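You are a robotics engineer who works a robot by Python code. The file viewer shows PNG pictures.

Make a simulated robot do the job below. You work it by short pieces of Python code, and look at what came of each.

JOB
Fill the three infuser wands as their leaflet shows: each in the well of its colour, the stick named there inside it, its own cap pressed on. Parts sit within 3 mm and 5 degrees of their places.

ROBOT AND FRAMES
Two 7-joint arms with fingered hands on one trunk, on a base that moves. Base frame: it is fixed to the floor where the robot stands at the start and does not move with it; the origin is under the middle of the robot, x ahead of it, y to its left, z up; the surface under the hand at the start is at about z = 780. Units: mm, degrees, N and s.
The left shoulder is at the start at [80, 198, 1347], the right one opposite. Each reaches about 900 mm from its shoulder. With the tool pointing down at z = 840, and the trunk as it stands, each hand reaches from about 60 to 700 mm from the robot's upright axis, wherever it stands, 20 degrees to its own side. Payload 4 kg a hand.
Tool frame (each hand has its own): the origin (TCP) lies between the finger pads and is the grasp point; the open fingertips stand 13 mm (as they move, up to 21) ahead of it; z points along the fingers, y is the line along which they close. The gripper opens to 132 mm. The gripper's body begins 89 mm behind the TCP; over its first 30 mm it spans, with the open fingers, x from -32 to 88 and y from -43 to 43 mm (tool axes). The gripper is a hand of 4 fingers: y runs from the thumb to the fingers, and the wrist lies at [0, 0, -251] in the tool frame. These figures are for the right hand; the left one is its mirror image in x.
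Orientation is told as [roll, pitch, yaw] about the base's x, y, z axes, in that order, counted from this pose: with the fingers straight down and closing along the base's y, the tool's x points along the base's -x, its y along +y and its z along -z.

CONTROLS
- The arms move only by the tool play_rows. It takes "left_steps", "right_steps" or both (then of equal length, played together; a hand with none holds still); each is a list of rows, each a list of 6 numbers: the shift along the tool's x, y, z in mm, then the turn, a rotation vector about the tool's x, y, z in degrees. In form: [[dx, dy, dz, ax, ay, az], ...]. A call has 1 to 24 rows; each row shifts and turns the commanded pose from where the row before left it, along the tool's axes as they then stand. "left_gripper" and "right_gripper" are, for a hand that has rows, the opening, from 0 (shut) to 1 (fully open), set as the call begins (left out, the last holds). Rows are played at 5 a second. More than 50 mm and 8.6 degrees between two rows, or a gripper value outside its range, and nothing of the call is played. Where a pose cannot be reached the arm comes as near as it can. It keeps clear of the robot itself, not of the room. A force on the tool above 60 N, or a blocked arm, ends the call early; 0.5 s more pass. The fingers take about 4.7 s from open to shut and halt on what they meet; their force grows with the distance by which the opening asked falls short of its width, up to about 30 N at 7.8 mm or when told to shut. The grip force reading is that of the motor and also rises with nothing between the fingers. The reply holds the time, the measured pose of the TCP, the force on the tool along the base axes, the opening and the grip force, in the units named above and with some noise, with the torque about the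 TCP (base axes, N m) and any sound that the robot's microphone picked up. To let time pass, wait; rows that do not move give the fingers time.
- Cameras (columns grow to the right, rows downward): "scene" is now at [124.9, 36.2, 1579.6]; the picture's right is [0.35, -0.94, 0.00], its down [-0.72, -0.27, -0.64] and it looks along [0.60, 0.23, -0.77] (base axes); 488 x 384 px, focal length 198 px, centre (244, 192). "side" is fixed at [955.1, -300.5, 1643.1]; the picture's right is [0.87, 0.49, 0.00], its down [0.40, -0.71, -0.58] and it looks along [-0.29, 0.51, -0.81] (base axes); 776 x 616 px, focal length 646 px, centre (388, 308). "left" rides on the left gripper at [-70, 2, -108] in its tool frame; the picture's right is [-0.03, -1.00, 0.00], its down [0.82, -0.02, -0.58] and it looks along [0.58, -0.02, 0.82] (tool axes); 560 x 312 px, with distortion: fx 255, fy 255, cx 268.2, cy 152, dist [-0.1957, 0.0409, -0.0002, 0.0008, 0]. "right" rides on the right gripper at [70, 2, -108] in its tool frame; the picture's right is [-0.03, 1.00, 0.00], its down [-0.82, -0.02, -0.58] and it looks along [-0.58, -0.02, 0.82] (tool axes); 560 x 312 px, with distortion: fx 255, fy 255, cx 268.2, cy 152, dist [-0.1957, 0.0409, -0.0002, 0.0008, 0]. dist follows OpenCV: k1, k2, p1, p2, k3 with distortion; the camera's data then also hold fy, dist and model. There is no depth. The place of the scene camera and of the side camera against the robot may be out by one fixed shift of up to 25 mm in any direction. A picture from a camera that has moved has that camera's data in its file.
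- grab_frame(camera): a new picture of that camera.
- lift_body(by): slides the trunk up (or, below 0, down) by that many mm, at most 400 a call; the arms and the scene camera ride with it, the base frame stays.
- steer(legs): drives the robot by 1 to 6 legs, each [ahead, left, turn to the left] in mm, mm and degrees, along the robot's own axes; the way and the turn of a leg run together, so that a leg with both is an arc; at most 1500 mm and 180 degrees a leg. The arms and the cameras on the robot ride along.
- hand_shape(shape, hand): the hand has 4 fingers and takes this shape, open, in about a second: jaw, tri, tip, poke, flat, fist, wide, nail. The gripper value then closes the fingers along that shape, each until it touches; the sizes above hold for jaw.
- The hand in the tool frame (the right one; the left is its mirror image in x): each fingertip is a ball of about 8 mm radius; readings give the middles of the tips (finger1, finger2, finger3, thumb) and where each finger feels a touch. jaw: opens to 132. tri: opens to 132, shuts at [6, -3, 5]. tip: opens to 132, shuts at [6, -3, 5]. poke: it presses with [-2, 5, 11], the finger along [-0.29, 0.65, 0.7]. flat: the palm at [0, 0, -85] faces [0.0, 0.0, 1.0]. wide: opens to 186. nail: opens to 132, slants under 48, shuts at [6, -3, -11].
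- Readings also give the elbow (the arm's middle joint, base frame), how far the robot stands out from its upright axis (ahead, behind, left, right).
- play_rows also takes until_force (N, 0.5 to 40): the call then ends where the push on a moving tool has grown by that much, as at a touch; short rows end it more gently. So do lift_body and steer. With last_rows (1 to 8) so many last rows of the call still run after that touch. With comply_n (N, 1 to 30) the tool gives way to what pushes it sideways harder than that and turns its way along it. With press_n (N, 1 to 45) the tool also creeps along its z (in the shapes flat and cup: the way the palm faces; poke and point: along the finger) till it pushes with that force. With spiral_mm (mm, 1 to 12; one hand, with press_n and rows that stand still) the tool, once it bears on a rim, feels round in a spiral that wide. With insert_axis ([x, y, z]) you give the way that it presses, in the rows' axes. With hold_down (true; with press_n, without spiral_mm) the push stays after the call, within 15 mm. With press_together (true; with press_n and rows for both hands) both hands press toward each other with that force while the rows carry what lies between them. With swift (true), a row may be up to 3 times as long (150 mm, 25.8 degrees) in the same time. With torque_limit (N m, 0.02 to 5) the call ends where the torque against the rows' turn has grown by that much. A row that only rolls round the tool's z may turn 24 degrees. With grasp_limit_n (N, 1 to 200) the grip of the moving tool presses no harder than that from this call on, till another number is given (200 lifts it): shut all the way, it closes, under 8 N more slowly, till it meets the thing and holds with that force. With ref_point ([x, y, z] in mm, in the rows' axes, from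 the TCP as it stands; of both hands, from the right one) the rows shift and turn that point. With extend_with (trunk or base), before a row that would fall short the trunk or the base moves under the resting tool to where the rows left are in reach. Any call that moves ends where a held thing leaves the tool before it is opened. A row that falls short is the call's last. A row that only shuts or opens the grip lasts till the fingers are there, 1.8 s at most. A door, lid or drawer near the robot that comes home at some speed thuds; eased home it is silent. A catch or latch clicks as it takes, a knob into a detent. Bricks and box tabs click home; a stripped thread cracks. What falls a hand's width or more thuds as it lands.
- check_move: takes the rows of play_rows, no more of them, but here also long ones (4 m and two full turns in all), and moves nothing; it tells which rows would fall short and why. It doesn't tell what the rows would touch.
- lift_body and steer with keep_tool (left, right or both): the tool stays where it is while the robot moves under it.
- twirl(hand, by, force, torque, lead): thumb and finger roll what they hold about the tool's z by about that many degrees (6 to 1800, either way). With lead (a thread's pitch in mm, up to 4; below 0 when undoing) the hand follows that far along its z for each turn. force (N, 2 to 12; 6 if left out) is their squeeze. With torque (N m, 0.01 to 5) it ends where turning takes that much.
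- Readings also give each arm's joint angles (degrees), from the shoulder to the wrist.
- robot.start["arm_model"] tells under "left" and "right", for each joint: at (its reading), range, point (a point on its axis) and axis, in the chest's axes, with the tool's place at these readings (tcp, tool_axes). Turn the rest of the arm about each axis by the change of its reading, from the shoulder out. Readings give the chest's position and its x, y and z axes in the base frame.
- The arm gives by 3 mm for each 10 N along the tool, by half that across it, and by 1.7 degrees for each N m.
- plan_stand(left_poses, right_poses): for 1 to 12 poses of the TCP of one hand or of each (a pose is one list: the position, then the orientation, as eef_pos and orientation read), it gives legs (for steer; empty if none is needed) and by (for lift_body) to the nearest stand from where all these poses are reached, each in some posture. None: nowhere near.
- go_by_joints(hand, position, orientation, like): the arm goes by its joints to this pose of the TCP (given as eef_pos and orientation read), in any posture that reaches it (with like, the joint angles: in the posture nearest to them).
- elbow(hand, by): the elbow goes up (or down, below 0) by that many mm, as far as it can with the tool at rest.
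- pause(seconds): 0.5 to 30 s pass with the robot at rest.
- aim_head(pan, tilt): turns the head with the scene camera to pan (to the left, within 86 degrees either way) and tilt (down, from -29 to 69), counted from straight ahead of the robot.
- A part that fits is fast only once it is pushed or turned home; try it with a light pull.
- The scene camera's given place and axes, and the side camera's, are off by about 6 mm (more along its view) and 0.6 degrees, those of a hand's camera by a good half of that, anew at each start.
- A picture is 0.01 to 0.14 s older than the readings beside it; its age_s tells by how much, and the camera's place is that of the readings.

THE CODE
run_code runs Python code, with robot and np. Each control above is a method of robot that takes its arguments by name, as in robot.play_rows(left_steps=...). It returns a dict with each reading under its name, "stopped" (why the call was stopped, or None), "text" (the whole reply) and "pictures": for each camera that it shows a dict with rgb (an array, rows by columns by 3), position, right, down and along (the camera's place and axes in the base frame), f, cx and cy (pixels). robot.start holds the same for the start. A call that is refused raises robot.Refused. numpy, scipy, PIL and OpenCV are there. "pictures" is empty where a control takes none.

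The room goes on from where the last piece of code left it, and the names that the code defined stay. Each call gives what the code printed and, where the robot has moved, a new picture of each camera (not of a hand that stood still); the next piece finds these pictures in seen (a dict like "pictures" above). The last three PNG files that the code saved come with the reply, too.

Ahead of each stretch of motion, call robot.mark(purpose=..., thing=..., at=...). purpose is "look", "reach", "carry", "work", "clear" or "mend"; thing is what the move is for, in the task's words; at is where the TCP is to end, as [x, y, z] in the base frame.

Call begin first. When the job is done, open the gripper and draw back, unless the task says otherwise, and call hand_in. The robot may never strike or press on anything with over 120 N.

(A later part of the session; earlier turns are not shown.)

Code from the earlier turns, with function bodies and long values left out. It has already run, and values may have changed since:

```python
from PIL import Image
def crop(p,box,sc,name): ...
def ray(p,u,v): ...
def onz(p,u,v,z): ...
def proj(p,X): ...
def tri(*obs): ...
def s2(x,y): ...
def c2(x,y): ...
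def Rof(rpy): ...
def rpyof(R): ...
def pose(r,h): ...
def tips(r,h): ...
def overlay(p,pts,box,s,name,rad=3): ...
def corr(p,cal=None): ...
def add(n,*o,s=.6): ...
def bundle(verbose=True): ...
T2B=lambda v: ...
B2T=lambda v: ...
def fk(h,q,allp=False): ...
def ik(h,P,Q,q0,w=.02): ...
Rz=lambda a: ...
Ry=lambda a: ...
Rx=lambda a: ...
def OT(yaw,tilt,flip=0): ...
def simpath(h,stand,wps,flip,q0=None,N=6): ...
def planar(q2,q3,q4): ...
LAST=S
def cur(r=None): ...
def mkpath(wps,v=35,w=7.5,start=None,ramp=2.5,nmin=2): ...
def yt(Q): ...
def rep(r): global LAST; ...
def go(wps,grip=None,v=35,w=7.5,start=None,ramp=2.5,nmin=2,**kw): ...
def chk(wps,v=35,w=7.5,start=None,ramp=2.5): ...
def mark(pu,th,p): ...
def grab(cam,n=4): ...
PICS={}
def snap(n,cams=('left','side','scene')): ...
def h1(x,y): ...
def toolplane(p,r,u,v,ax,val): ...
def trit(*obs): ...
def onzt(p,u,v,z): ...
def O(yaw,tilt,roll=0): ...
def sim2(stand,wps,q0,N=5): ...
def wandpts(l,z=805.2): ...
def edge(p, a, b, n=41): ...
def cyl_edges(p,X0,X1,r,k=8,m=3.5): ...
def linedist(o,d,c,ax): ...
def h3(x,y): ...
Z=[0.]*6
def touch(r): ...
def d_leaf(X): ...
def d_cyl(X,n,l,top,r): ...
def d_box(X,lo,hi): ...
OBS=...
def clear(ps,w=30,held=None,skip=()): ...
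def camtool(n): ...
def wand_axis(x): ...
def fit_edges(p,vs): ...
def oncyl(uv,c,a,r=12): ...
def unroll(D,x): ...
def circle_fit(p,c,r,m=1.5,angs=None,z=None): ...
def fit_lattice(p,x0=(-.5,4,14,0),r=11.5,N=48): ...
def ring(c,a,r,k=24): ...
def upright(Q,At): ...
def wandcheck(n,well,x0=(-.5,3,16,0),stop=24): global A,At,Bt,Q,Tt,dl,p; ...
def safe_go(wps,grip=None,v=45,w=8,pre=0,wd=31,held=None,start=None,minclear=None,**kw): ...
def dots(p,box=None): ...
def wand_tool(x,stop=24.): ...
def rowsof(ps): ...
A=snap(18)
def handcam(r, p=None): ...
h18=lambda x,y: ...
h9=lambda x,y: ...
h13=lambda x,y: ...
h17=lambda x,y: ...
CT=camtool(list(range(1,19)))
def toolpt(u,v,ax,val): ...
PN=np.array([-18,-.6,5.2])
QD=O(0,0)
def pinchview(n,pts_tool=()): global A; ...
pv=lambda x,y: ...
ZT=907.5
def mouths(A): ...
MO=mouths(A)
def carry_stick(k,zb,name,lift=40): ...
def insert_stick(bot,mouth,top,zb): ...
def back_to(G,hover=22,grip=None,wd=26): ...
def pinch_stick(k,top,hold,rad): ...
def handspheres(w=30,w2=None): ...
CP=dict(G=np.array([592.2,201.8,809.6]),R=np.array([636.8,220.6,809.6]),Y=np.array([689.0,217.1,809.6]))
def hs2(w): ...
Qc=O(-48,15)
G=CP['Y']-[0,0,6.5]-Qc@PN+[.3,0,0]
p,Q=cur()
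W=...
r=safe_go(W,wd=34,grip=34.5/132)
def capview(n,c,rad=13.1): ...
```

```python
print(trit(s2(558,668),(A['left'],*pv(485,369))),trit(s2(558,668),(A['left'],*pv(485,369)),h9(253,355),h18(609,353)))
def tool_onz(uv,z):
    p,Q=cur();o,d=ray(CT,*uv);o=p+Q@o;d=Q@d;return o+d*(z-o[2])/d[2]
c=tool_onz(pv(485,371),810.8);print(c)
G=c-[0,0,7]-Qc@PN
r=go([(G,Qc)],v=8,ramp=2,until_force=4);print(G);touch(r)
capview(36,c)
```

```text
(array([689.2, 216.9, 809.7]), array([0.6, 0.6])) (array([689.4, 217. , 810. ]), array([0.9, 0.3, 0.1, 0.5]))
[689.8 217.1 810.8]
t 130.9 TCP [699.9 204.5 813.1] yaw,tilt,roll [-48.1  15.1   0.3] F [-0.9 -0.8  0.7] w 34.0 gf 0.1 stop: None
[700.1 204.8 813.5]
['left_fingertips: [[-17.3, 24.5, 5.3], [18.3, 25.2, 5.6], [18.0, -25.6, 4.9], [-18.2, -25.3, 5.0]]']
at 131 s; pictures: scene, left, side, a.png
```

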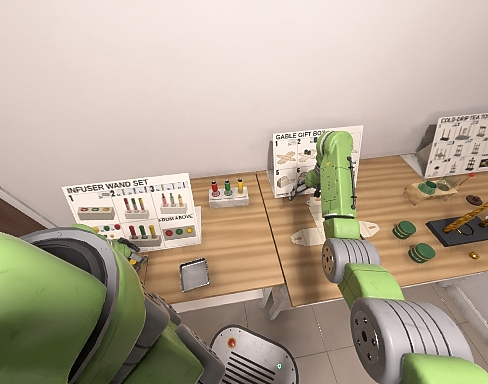

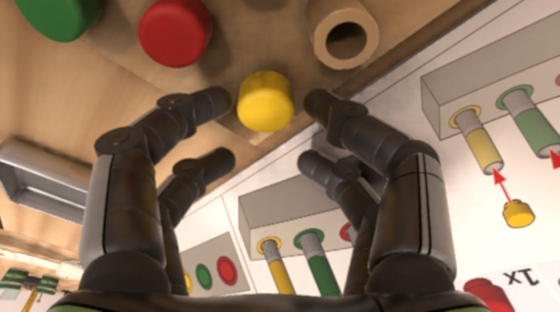

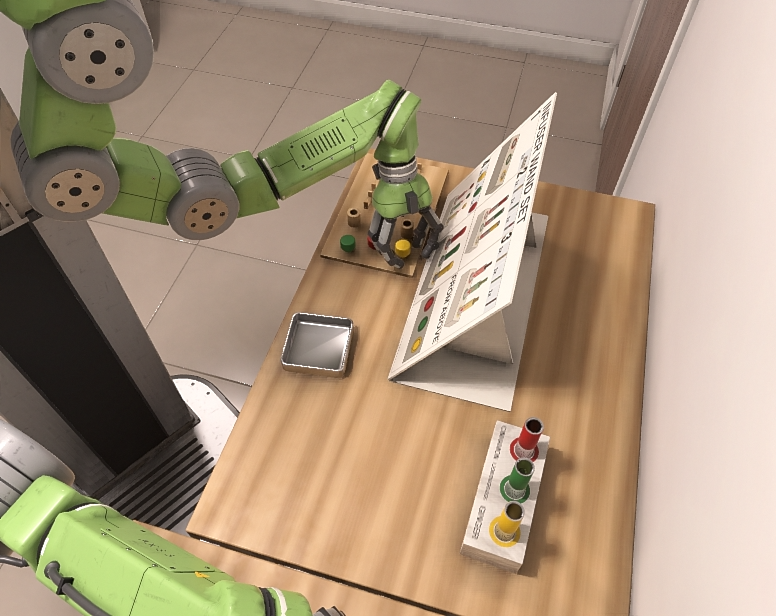

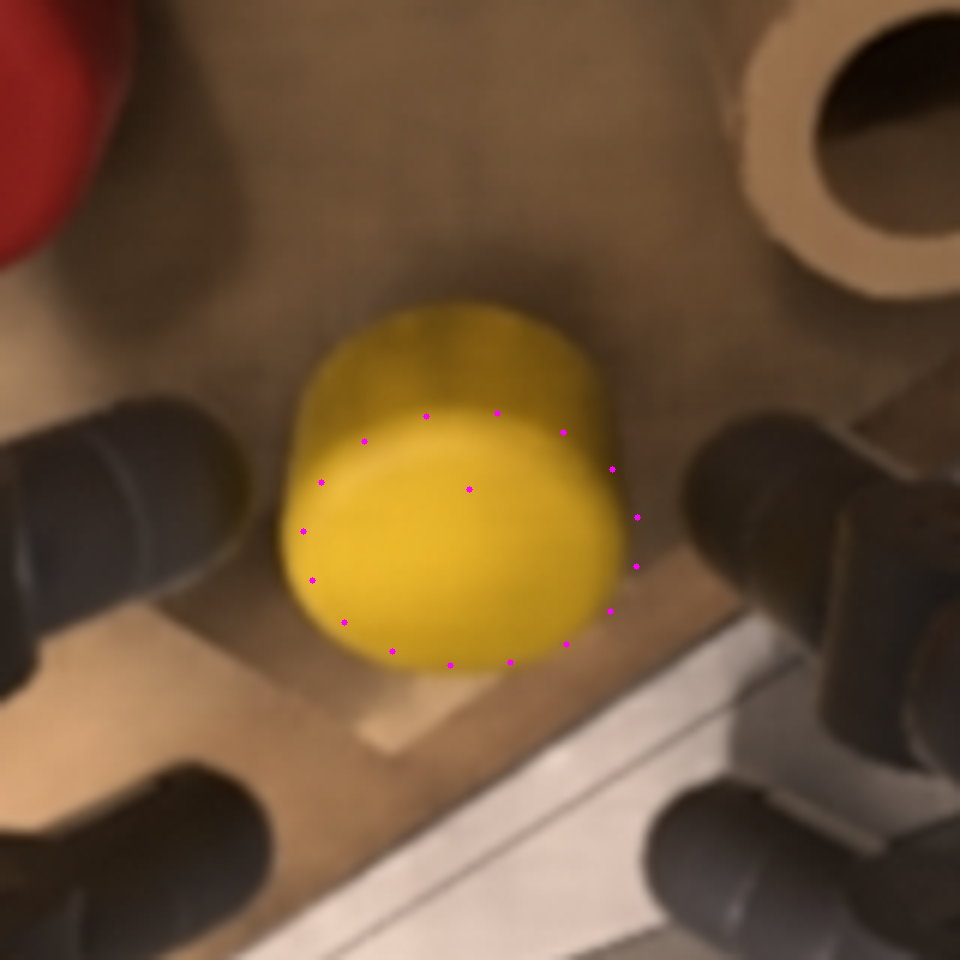

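```python
r=rep(robot.play_rows(left_steps=[[0,1.3,0,0,0,0]]))
r=rep(robot.play_rows(left_steps=[Z,Z],left_gripper=0,grasp_limit_n=12));touch(r)
capview(37,c)
```

```text
t 131.4 TCP [698.6 203.  812.8] yaw,tilt,roll [-48.1  15.1   0.3] F [0.  1.  0.3] w 34.0 gf 0.0 stop: None
t 133.8 TCP [698.7 202.9 812.9] yaw,tilt,roll [-48.2  15.2   0.4] F [-0.6  0.2 -0.8] w 15.8 gf 11.7 stop: None
['left_fingertips: [[-18.2, 19.0, 4.3], [18.0, 4.1, 4.1], [18.6, -6.6, 4.0], [-18.0, -18.4, 4.6]]', 'left_touch: [[-19.2, 14.2, 4.2], -, -, [-18.8, -13.1, 3.8]]']
at 134 s; pictures: scene, left, side, a.png
```

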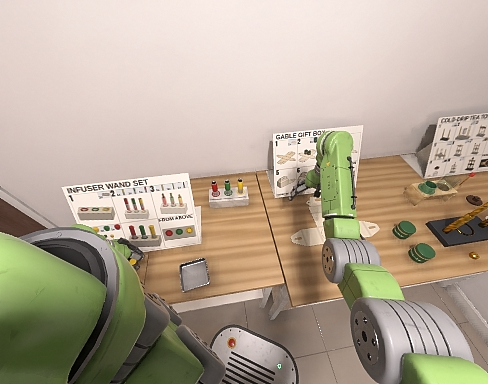

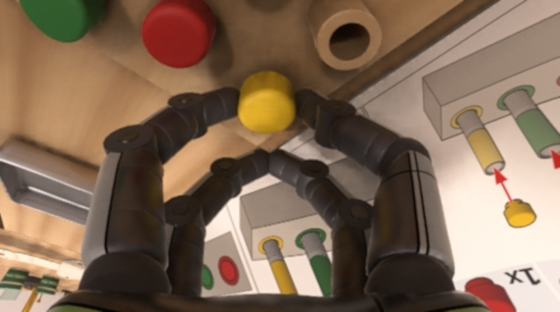

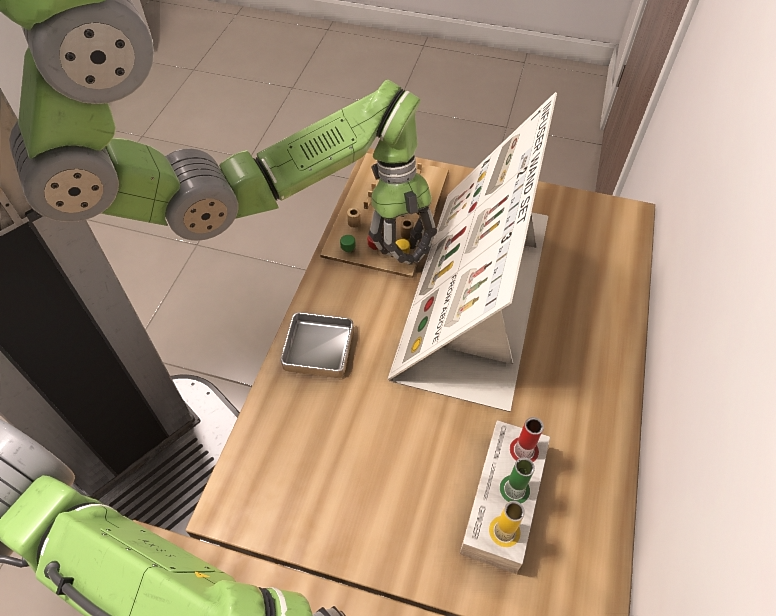

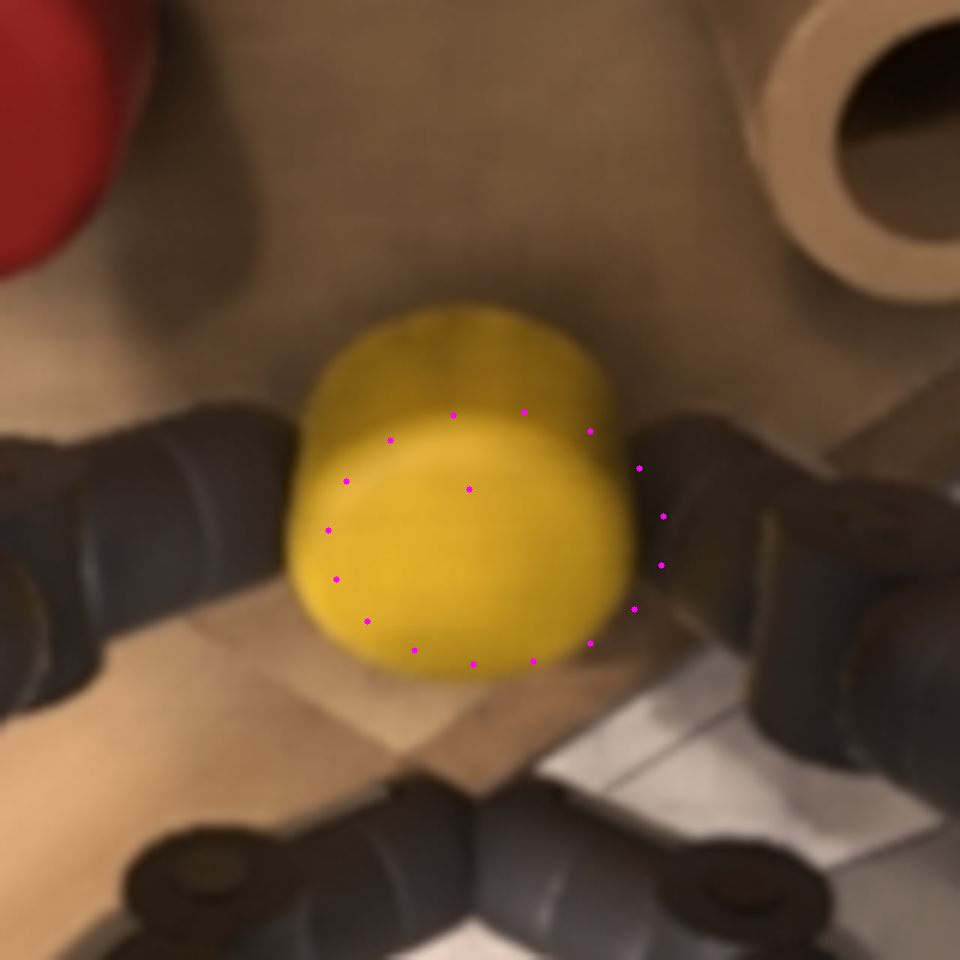

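```python
def handmouth(n,k):
    q=PICS[n]['left'];return circle_fit(q,MO[k],9.5,2.0)
print(handmouth(24,'Y'),handmouth(34,'Y'),handmouth(34,'G'),handmouth(29,'R'));MO=mouths(A)
p,Q=cur();Ct=Q.T@(tool_onz(pv(461,548),810.8)-p);Ca=Q[2].copy();print(Ct,Ca)
def carry_cap(k,Qe,name,mid=None):
    p,Q=cur();held=np.array([np.r_[Ct-Ca*s,13] for s in (8,12)])
    hov=MO[k]+[0,0,24.5+12]-Qe@Ct;Qm=mid if mid is not None else Q
    W=[(p+[0,0,28],Q),((712,140,868),Qm),((742,0,895),Qm),((800,-150,925),Qm),((885,min(-155,hov[1]),hov[2]+3),Qe),(hov,Qe)]
    mark('carry',name,hov-[0,0,22]);r=safe_go(W,v=40,wd=22,held=held);touch(r);print(hov,r['left_joint angles'])
del OBS['cY']
carry_cap('Y',Qc,'yellow cap onto the yellow wand',O(-48,5))
capview(38,MO['Y'],11.5);p,Q=cur()
def sideview(k,pts,name='b.png'):
    u,v=proj(corr(A['side']),T2B(MO[k]));overlay(corr(A['side']),[T2B(x) for x in pts],(int(u-28),int(v-40),int(u+32),int(v+35)),12,name,2)
sideview('Y',ring(p+Q@Ct,Q@Ca,13.2)+ring(MO['Y'],np.array([0,0,1.]),11.5))
```

```text
(array([ 941.1, -226.6,  907.5]), 10.19, 0.21) (array([ 944.1, -225.4,  907.5]), 9.43, 0.1) (array([ 947.3, -168.2,  907.5]), 9.61, 0.13) (array([ 949.8, -109.4,  907.5]), 9.41, 0.1)
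R (array([ 949.6, -111. ,  907.5]), 9.21, 0.15)
G (array([ 946.8, -168.6,  907.5]), 9.59, 0.21)
Y (array([ 943.7, -226.3,  907.5]), 9.6, 0.14)
[-16.4  -0.   -2.3] [ 0.3 -0.  -1. ]
{'leaf': (9, 9), 'tray': (72, 6), 'stand': (87, 18), 'table': (6, 0), 'wandG': (35, 17), 'wandY': (10, 18), 'wandR': (80, 17), 'hG': (70, 0), 'hR': (49, 0), 'hY': (14, 0), 'cG': (46, 0), 'cR': (13, 0)}
18 every row is in reach
t 137.9 TCP [ 955.  -238.9  940.6] yaw,tilt,roll [-48.   14.8  -0.3] F [-0.5 -0.9 -0.3] w 15.8 gf 12.3 stop: None
['left_fingertips: [[-18.2, 19.0, 4.3], [18.0, 4.1, 4.1], [18.6, -6.6, 4.0], [-18.0, -18.4, 4.6]]', 'left_touch: [[-18.8, 14.0, 3.7], -, -, [-19.1, -13.6, 4.2]]']
[ 954.7 -238.5  946. ] [9.6, 28.9, 37.2, 45.0, 145.6, 121.0, 22.5]
at 138 s; pictures: scene, left, side, a.png, b.png
```

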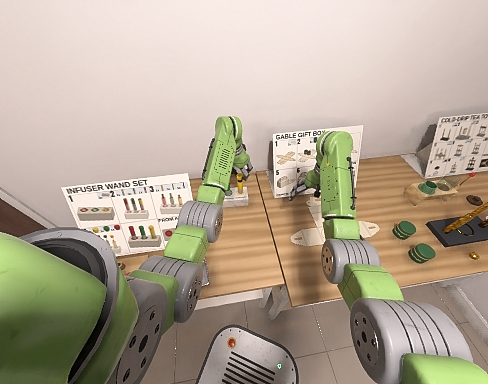

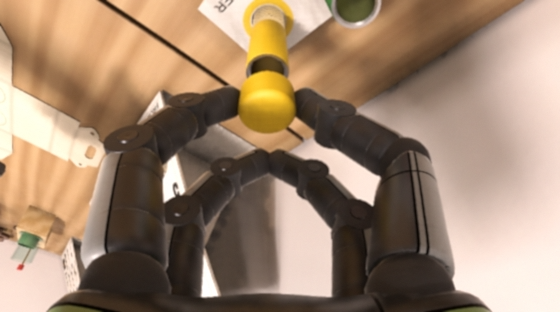

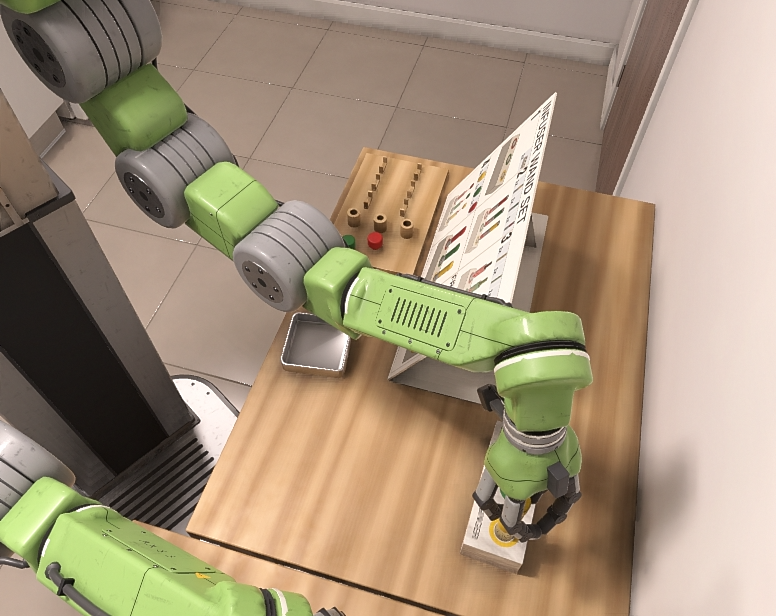

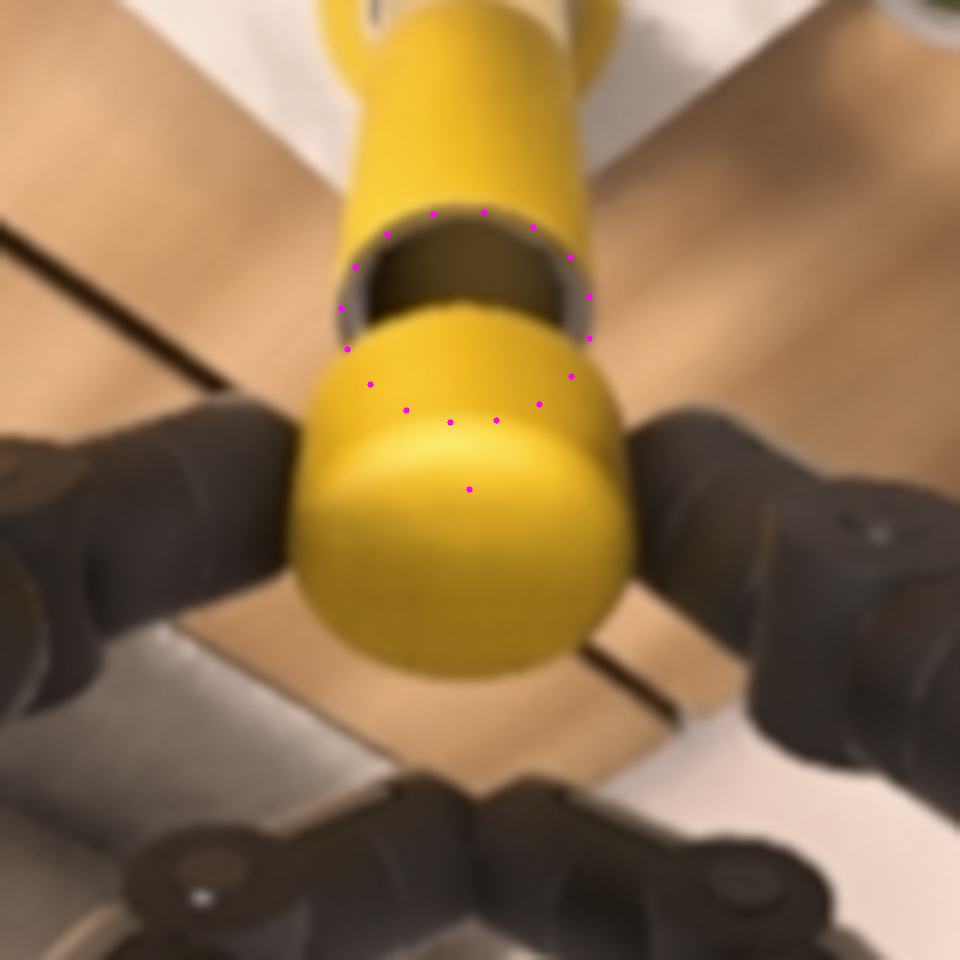

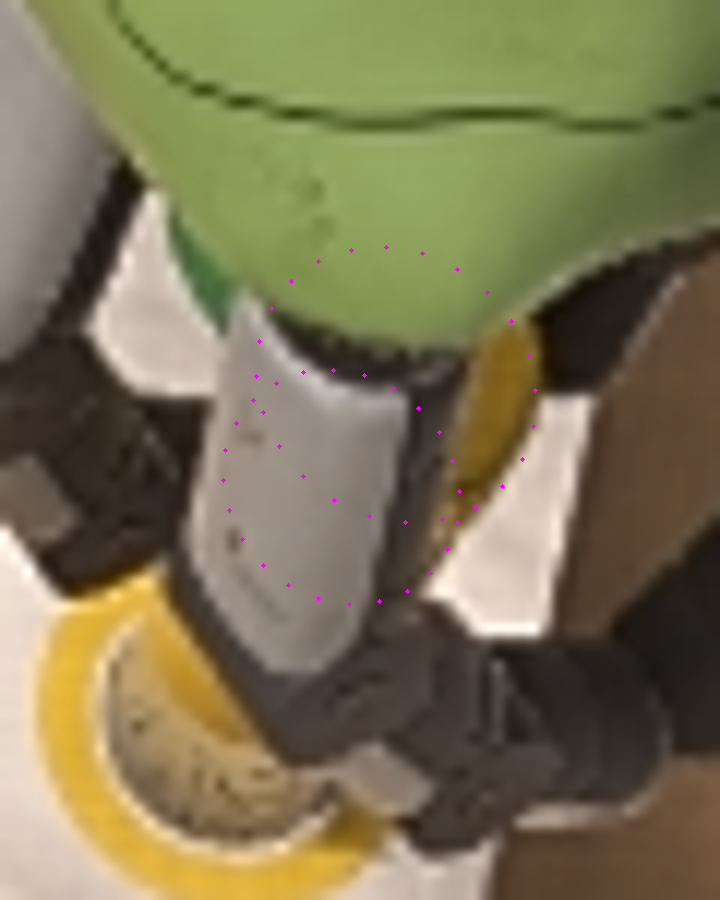

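```python
p,Q=cur();m=tool_onz(pv(465,313),ZT);top=p+Q@Ct;print(m,top,Q@Ca*100)
e=(m*.7+MO['Y']*.3)-(top-24*(Q@Ca));print(e)
def info(r):
    p,Q=cur();print('cap top',p+Q@Ct,'meanF',r.get('left_mean force'),[l for l in r['text'].split('\n') if not l.startswith(('left','right','time','trunk','robot','stands','chest','head'))]);touch(r)
mark('work','yellow cap pressed onto the yellow wand',p-[0,0,16])
r=go([(p+[e[0],e[1],-4],Q),(p+[e[0],e[1],-18],Q)],v=2.5,ramp=1.5,until_force=4);info(r)
capview(39,MO['Y'],11.5)
```

```text
[ 943.  -225.7  907.5] [ 944.  -226.6  938.6] [  1.3   0.3 100. ]
[-0.5  0.8 -7.1]
t 140.2 TCP [ 954.2 -238.1  926.1] yaw,tilt,roll [-47.9  14.9  -0.2] F [0.2 0.4 0.1] w 15.8 gf 12.1 stop: None
cap top [ 943.3 -225.9  924.1] meanF None []
['left_fingertips: [[-18.2, 19.0, 4.3], [18.0, 4.1, 4.1], [18.6, -6.6, 4.0], [-18.0, -18.4, 4.6]]', 'left_touch: [[-18.8, 14.2, 3.8], -, -, [-18.7, -12.7, 4.0]]']
at 140 s; pictures: scene, left, side, a.png
```

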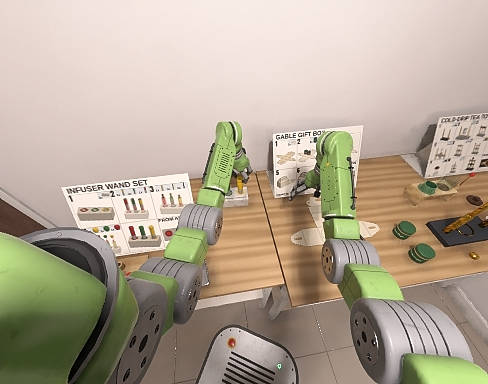

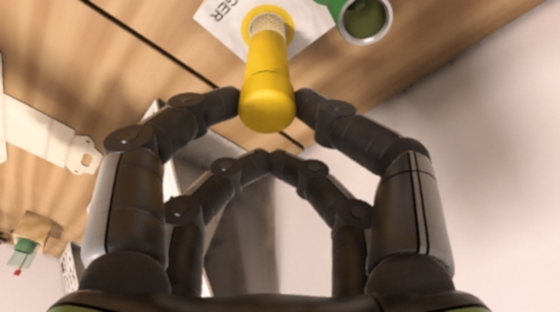

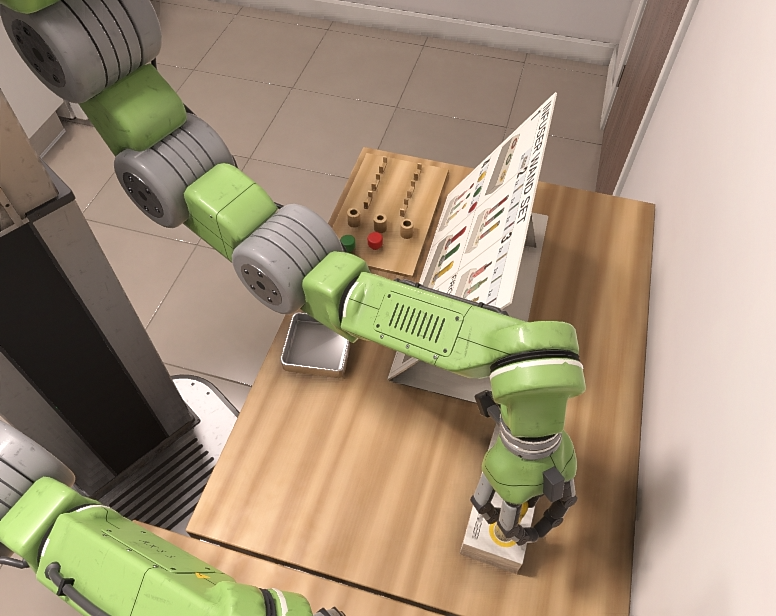

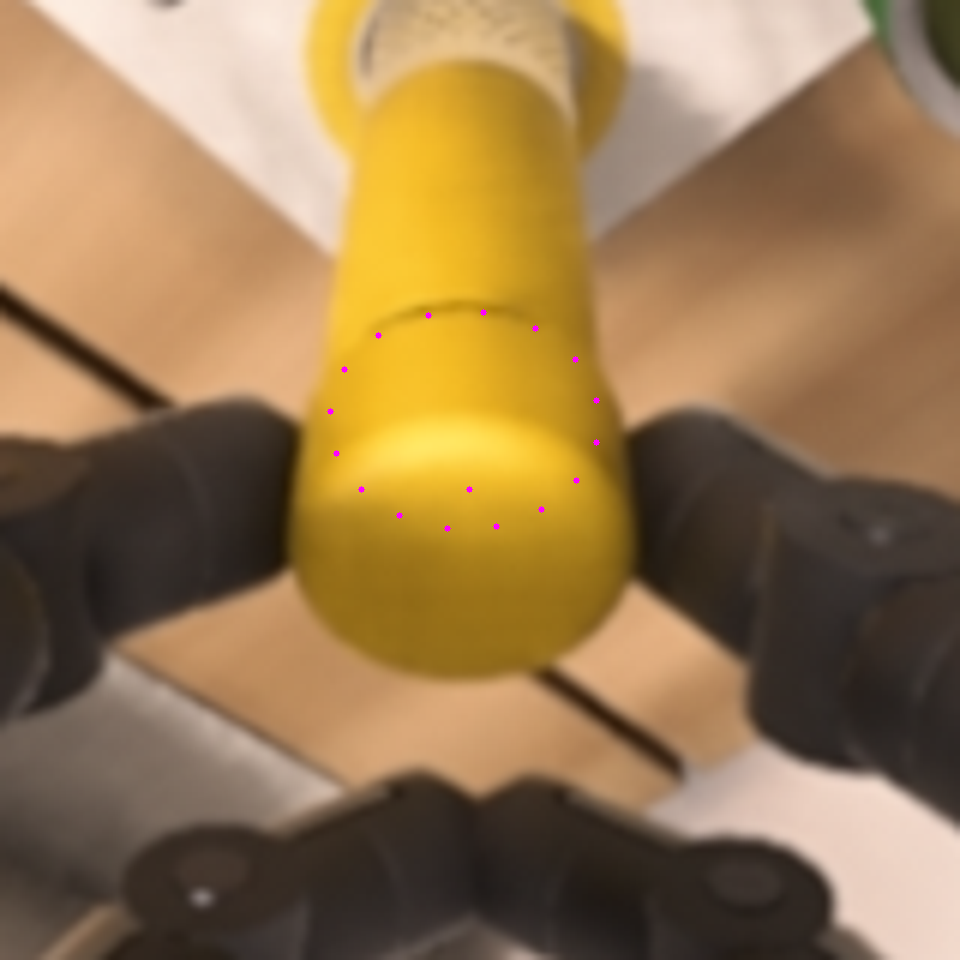

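```python
p,Q=cur();dn=lambda d:[*map(float,cur()[1].T@np.array([0,0,-d])),0,0,0]
r=rep(robot.play_rows(left_steps=[dn(1.2)]*9,until_force=15,grasp_limit_n=26));info(r)
capview(40,MO['Y'],11.5)
```

```text
t 142.1 TCP [ 955.8 -238.2  921.1] yaw,tilt,roll [-48.   15.1  -0.1] F [-0.5 -0.4  8.3] w 14.9 gf 25.9 stop: None
cap top [ 944.9 -226.   919. ] meanF None ['heard: snap']
['left_fingertips: [[-18.2, 19.0, 4.3], [18.4, 2.9, 3.8], [17.5, -6.1, 3.5], [-17.0, -16.3, 3.9]]', 'left_touch: [[-19.5, 15.1, 4.2], -, -, [-19.3, -11.5, 4.7]]', 'heard: snap']
at 142 s; pictures: scene, left, side, a.png
```

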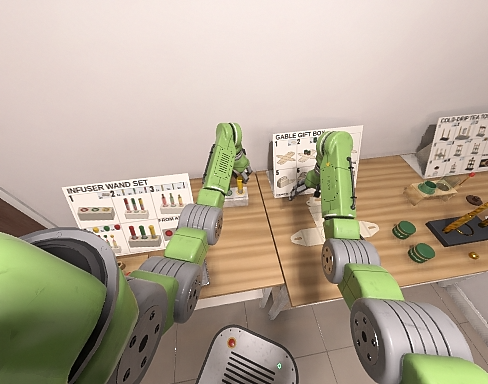

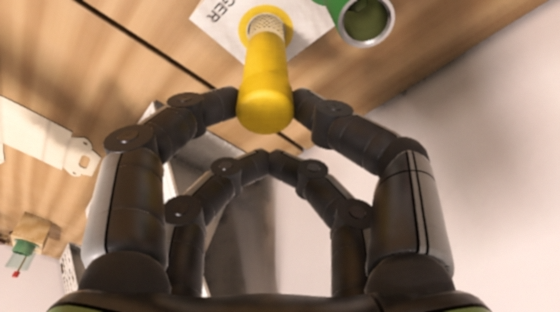

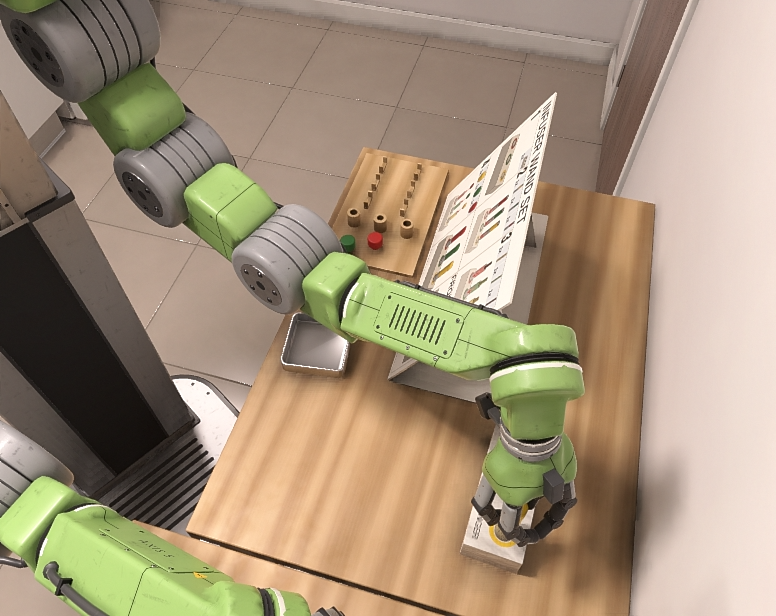

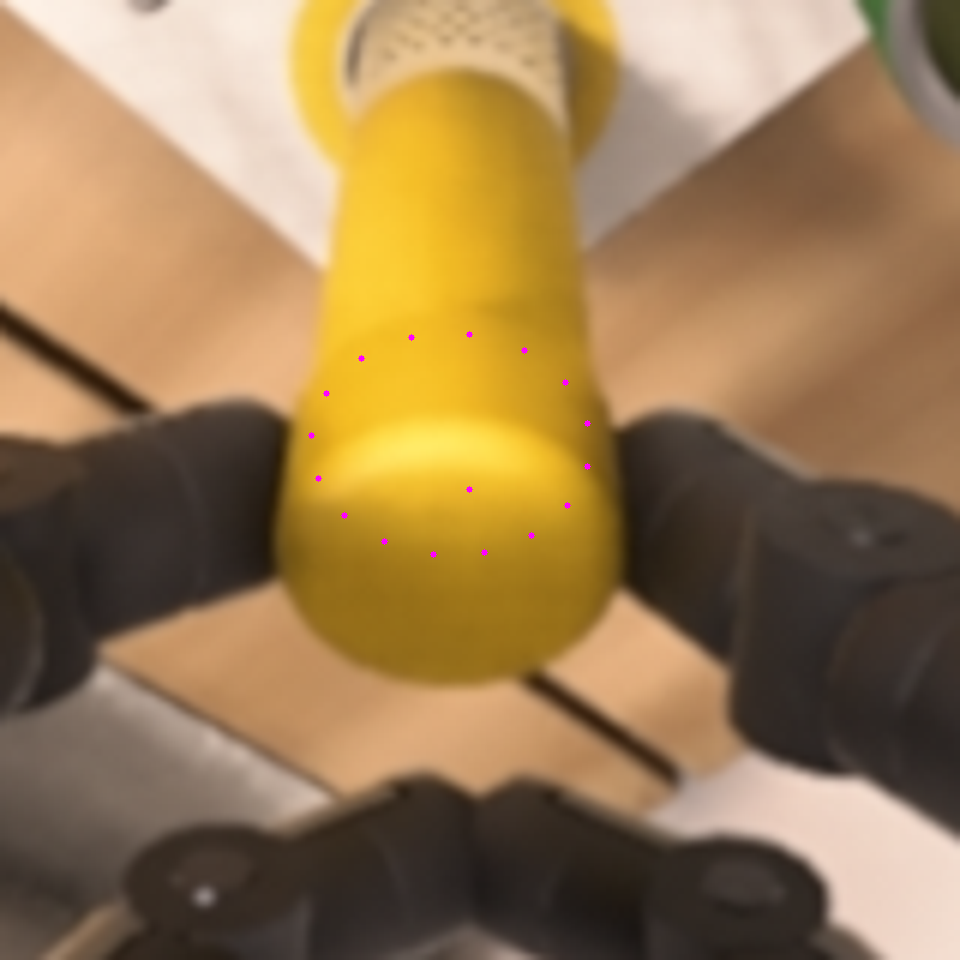

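```python
r=rep(robot.play_rows(left_steps=[dn(-3)]*4));info(r)
capview(41,MO['Y'],11.5)
def strip(ns,box=(225,0,315,140),s=5,name='b.png'):
    Image.fromarray(np.hstack([np.array(Image.fromarray(PICS[n]['left']['rgb']).crop(box).resize(((box[2]-box[0])*s,(box[3]-box[1])*s),Image.BICUBIC)) for n in ns])).save(name)
strip([39,40,41],name='a.png')
```

```text
t 143.9 TCP [ 954.9 -237.5  925.6] yaw,tilt,roll [-48.   15.   -0.2] F [ 0.8  0.1 -0.7] w 14.8 gf 26.0 stop: None
cap top [ 943.9 -225.3  923.6] meanF None []
['left_fingertips: [[-18.2, 19.0, 4.3], [18.4, 2.9, 3.8], [17.5, -6.1, 3.5], [-17.0, -16.3, 3.9]]', 'left_touch: [[-18.9, 15.0, 4.0], -, -, [-18.8, -12.7, 3.6]]']
at 144 s; pictures: scene, left, side, a.png
```

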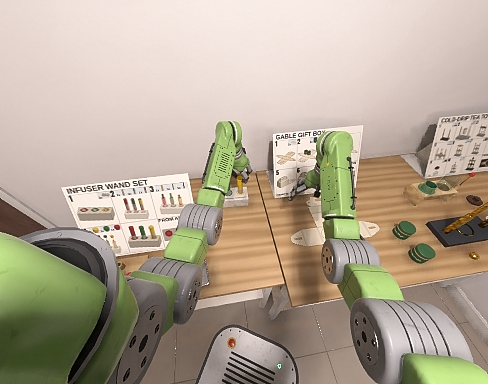

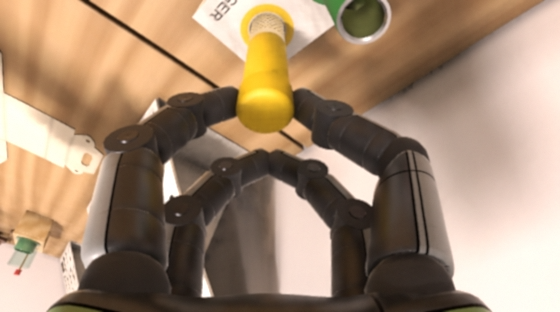

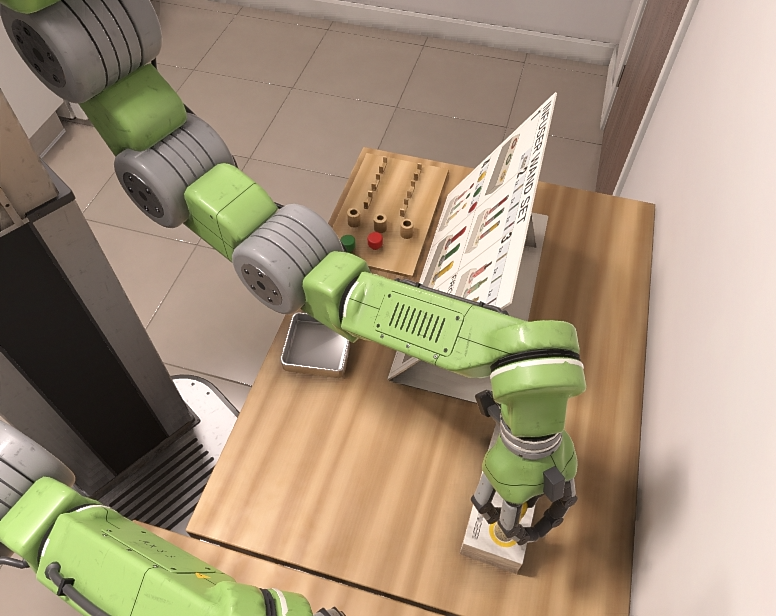

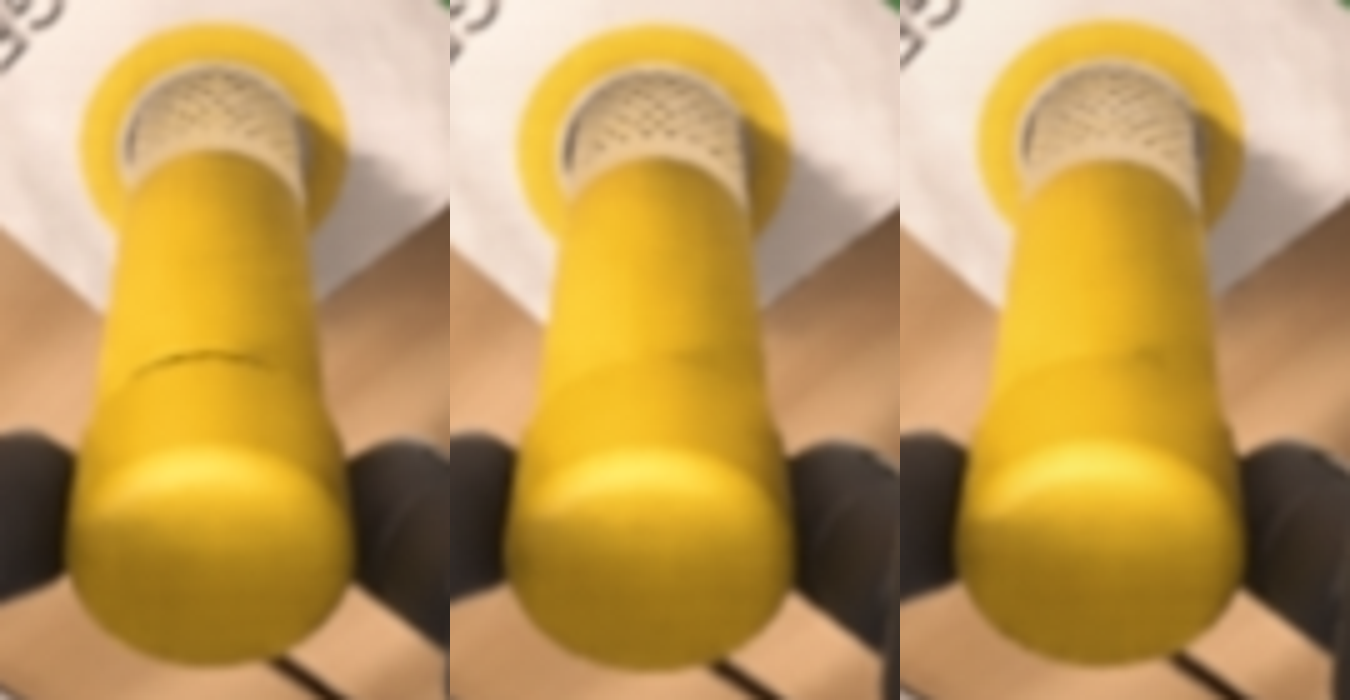

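```python
r=rep(robot.play_rows(left_steps=[dn(3)]*2));info(r)
mark('clear','yellow cap',cur()[0])
r=rep(robot.play_rows(left_steps=[Z],left_gripper=34/132));touch(r)
snap(42)
OBS['wandY']=lambda X:d_cyl(X,943.7,-226.3,922,13.4);OBS['wandG']=lambda X:d_cyl(X,946.8,-168.6,908,12);OBS['wandR']=lambda X:d_cyl(X,949.6,-111,908,12)
CP['R']=np.array([637.3,220.4,810.3]);CP['G']=np.array([592.4,201.5,810.3])
Qc=O(-37,0);G=CP['R']-[0,0,6.5]-Qc@PN;p,Q=cur()
W=[(p+[0,0,28],Q),((865,-205,950),O(-44,12)),((775,-140,930),O(-37,5)),((735,0,895),O(-30,0)),((700,140,870),Qc),(G+[0,0,27],Qc)]
rows,ps=mkpath(W,v=45,w=8);clear(ps,34)
print(robot.check_move(left_steps=rows)['text'].split('\n')[0])
```

```text
t 144.5 TCP [ 953.8 -237.8  921.2] yaw,tilt,roll [-48.   14.9  -0.2] F [ 0.3 -1.   1.6] w 14.8 gf 26.1 stop: None
cap top [ 942.9 -225.5  919.2] meanF None []
['left_fingertips: [[-18.2, 19.0, 4.3], [18.4, 2.9, 3.8], [17.5, -6.1, 3.5], [-17.0, -16.3, 3.9]]', 'left_touch: [[-19.1, 14.9, 4.5], -, -, [-18.9, -11.9, 4.1]]']
t 146.0 TCP [ 952.8 -237.1  920.1] yaw,tilt,roll [-48.   14.9  -0.2] F [0.8 0.2 0. ] w 33.7 gf 0.0 stop: None
['left_fingertips: [[-18.3, 25.3, 4.8], [18.0, 24.1, 4.3], [18.7, -24.8, 4.5], [-17.6, -25.0, 5.1]]']
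{'leaf': (15, 9), 'tray': (70, 11), 'stand': (70, 0), 'table': (43, 16), 'wandG': (20, 0), 'wandY': (3, 0), 'wandR': (67, 0), 'hG': (55, 16), 'hR': (16, 16), 'hY': (23, 16), 'cG': (18, 16), 'cR': (15, 16)}
every row is in reach
at 146 s; pictures: scene, left, side
```

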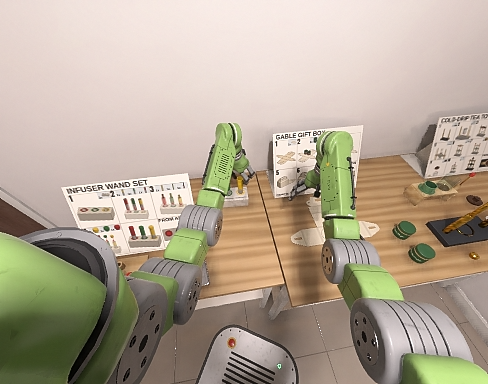

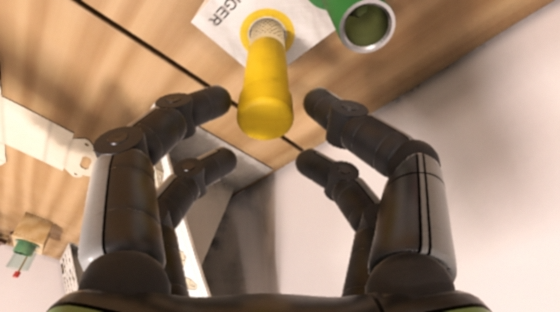

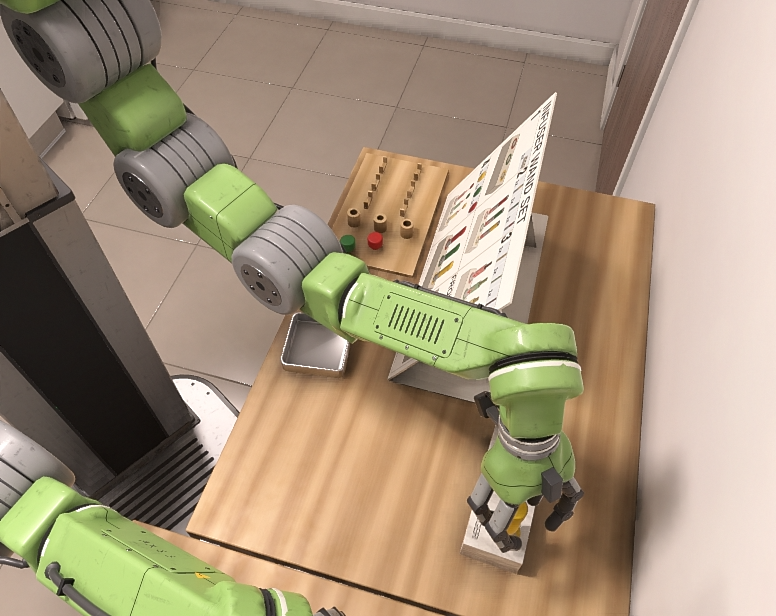

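```python
W=[(p+[0,0,30],Q),((865,-205,950),O(-42,12)),((772,-145,935),O(-32,4)),((735,0,925),O(-22,0)),((700,140,890),O(-30,0)),(G+[0,0,28],Qc)]
mark('reach','red cap',G)
r=safe_go(W,wd=34);print(G)
capview(43,CP['R'],13.4)
sideview('Y',ring(MO['Y']+[0,0,14],np.array([0,0,1.]),13.4))
```

```text
{'leaf': (27, 9), 'tray': (93, 13), 'stand': (70, 0), 'table': (44, 17), 'wandG': (20, 0), 'wandY': (3, 0), 'wandR': (67, 0), 'hG': (55, 17), 'hR': (17, 17), 'hY': (24, 17), 'cG': (19, 17), 'cR': (16, 17)}
17 every row is in reach
t 150.1 TCP [652.7 210.3 840.6] yaw,tilt,roll [-36.9  -0.3   0. ] F [ 0.1  0.6 -0.5] w 34.4 gf 0.0 stop: None
[651.3 209.1 809. ]
at 150 s; pictures: scene, left, side, a.png, b.png
```

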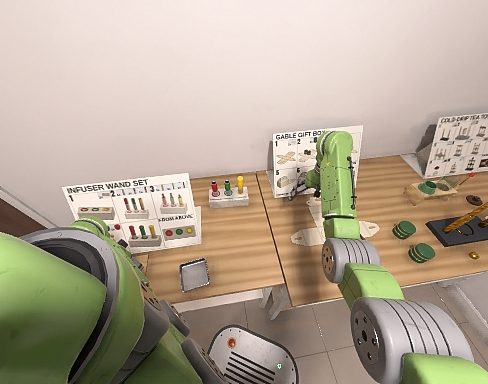

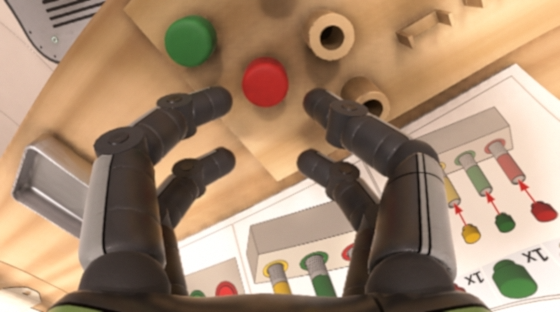

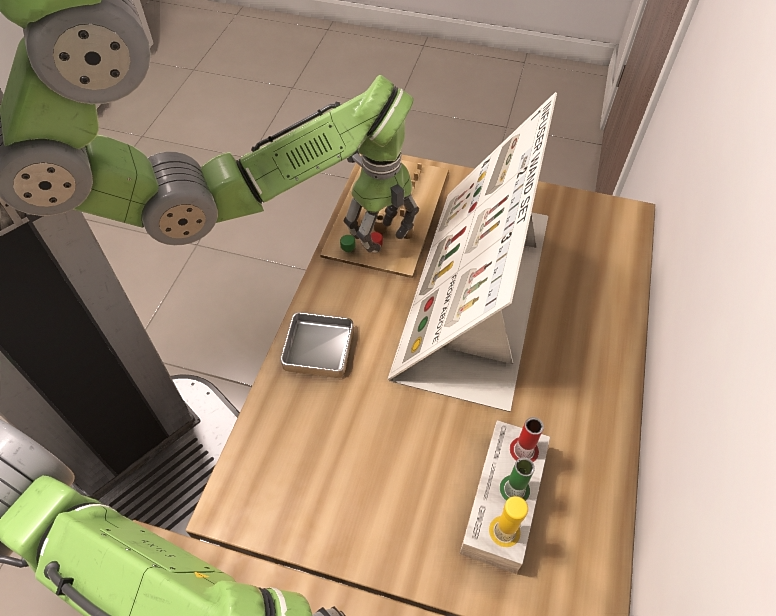

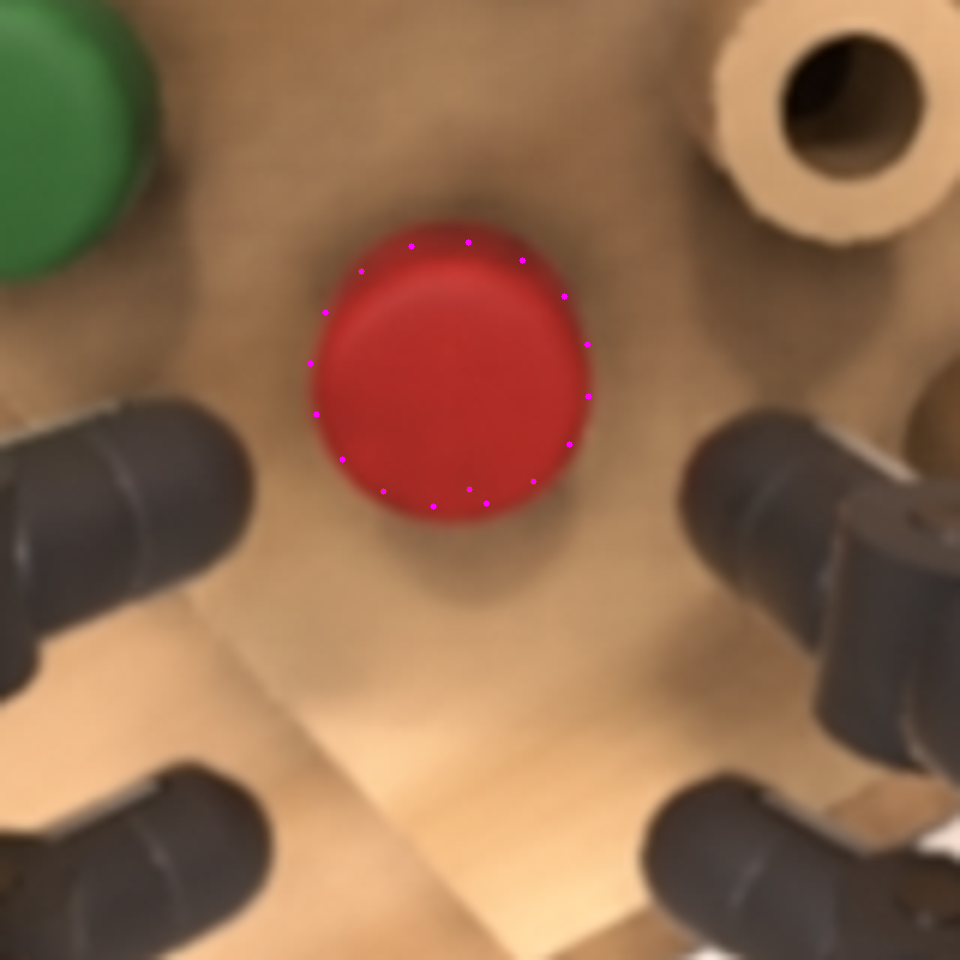

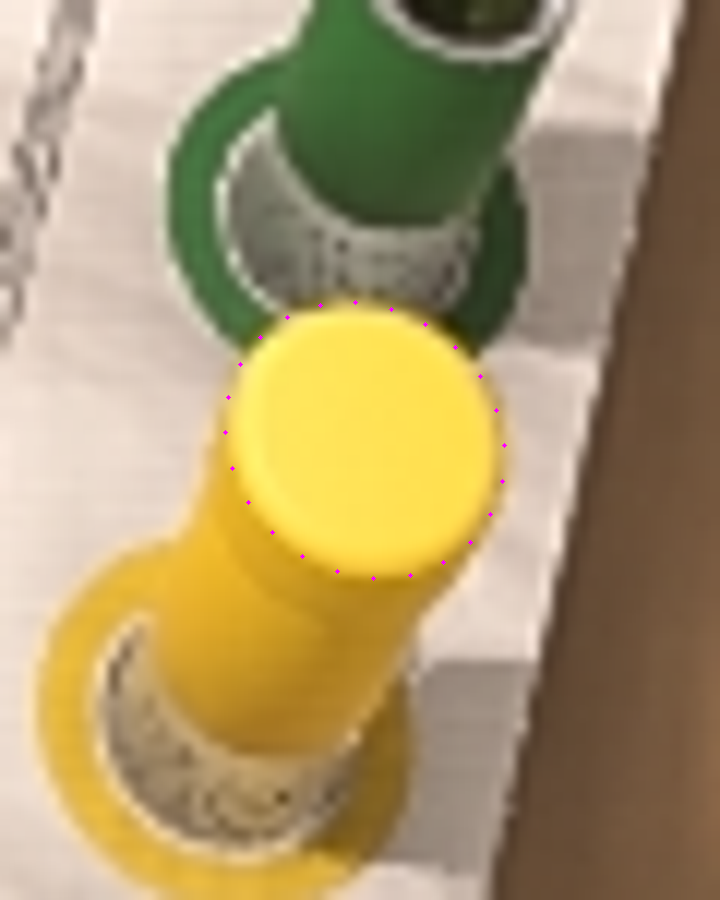

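```python
c=tool_onz(pv(451,390),810.3);G=c-[0,0,6.5]-Qc@PN;print(c,G)
r=go([(G+[0,0,18],Qc),(G,Qc)],v=8,ramp=2,until_force=4);touch(r)
capview(44,c,13.4)
```

```text
[638.3 219.8 810.3] [652.3 208.5 809. ]
t 152.0 TCP [651.8 206.8 808.4] yaw,tilt,roll [-37.2   0.2   0.2] F [ 0.   0.  -0.3] w 34.4 gf 0.0 stop: None
['left_fingertips: [[-18.1, 25.8, 5.0], [18.0, 24.4, 4.5], [18.7, -24.8, 4.5], [-17.6, -25.0, 5.1]]']
at 152 s; pictures: scene, left, side, a.png
```

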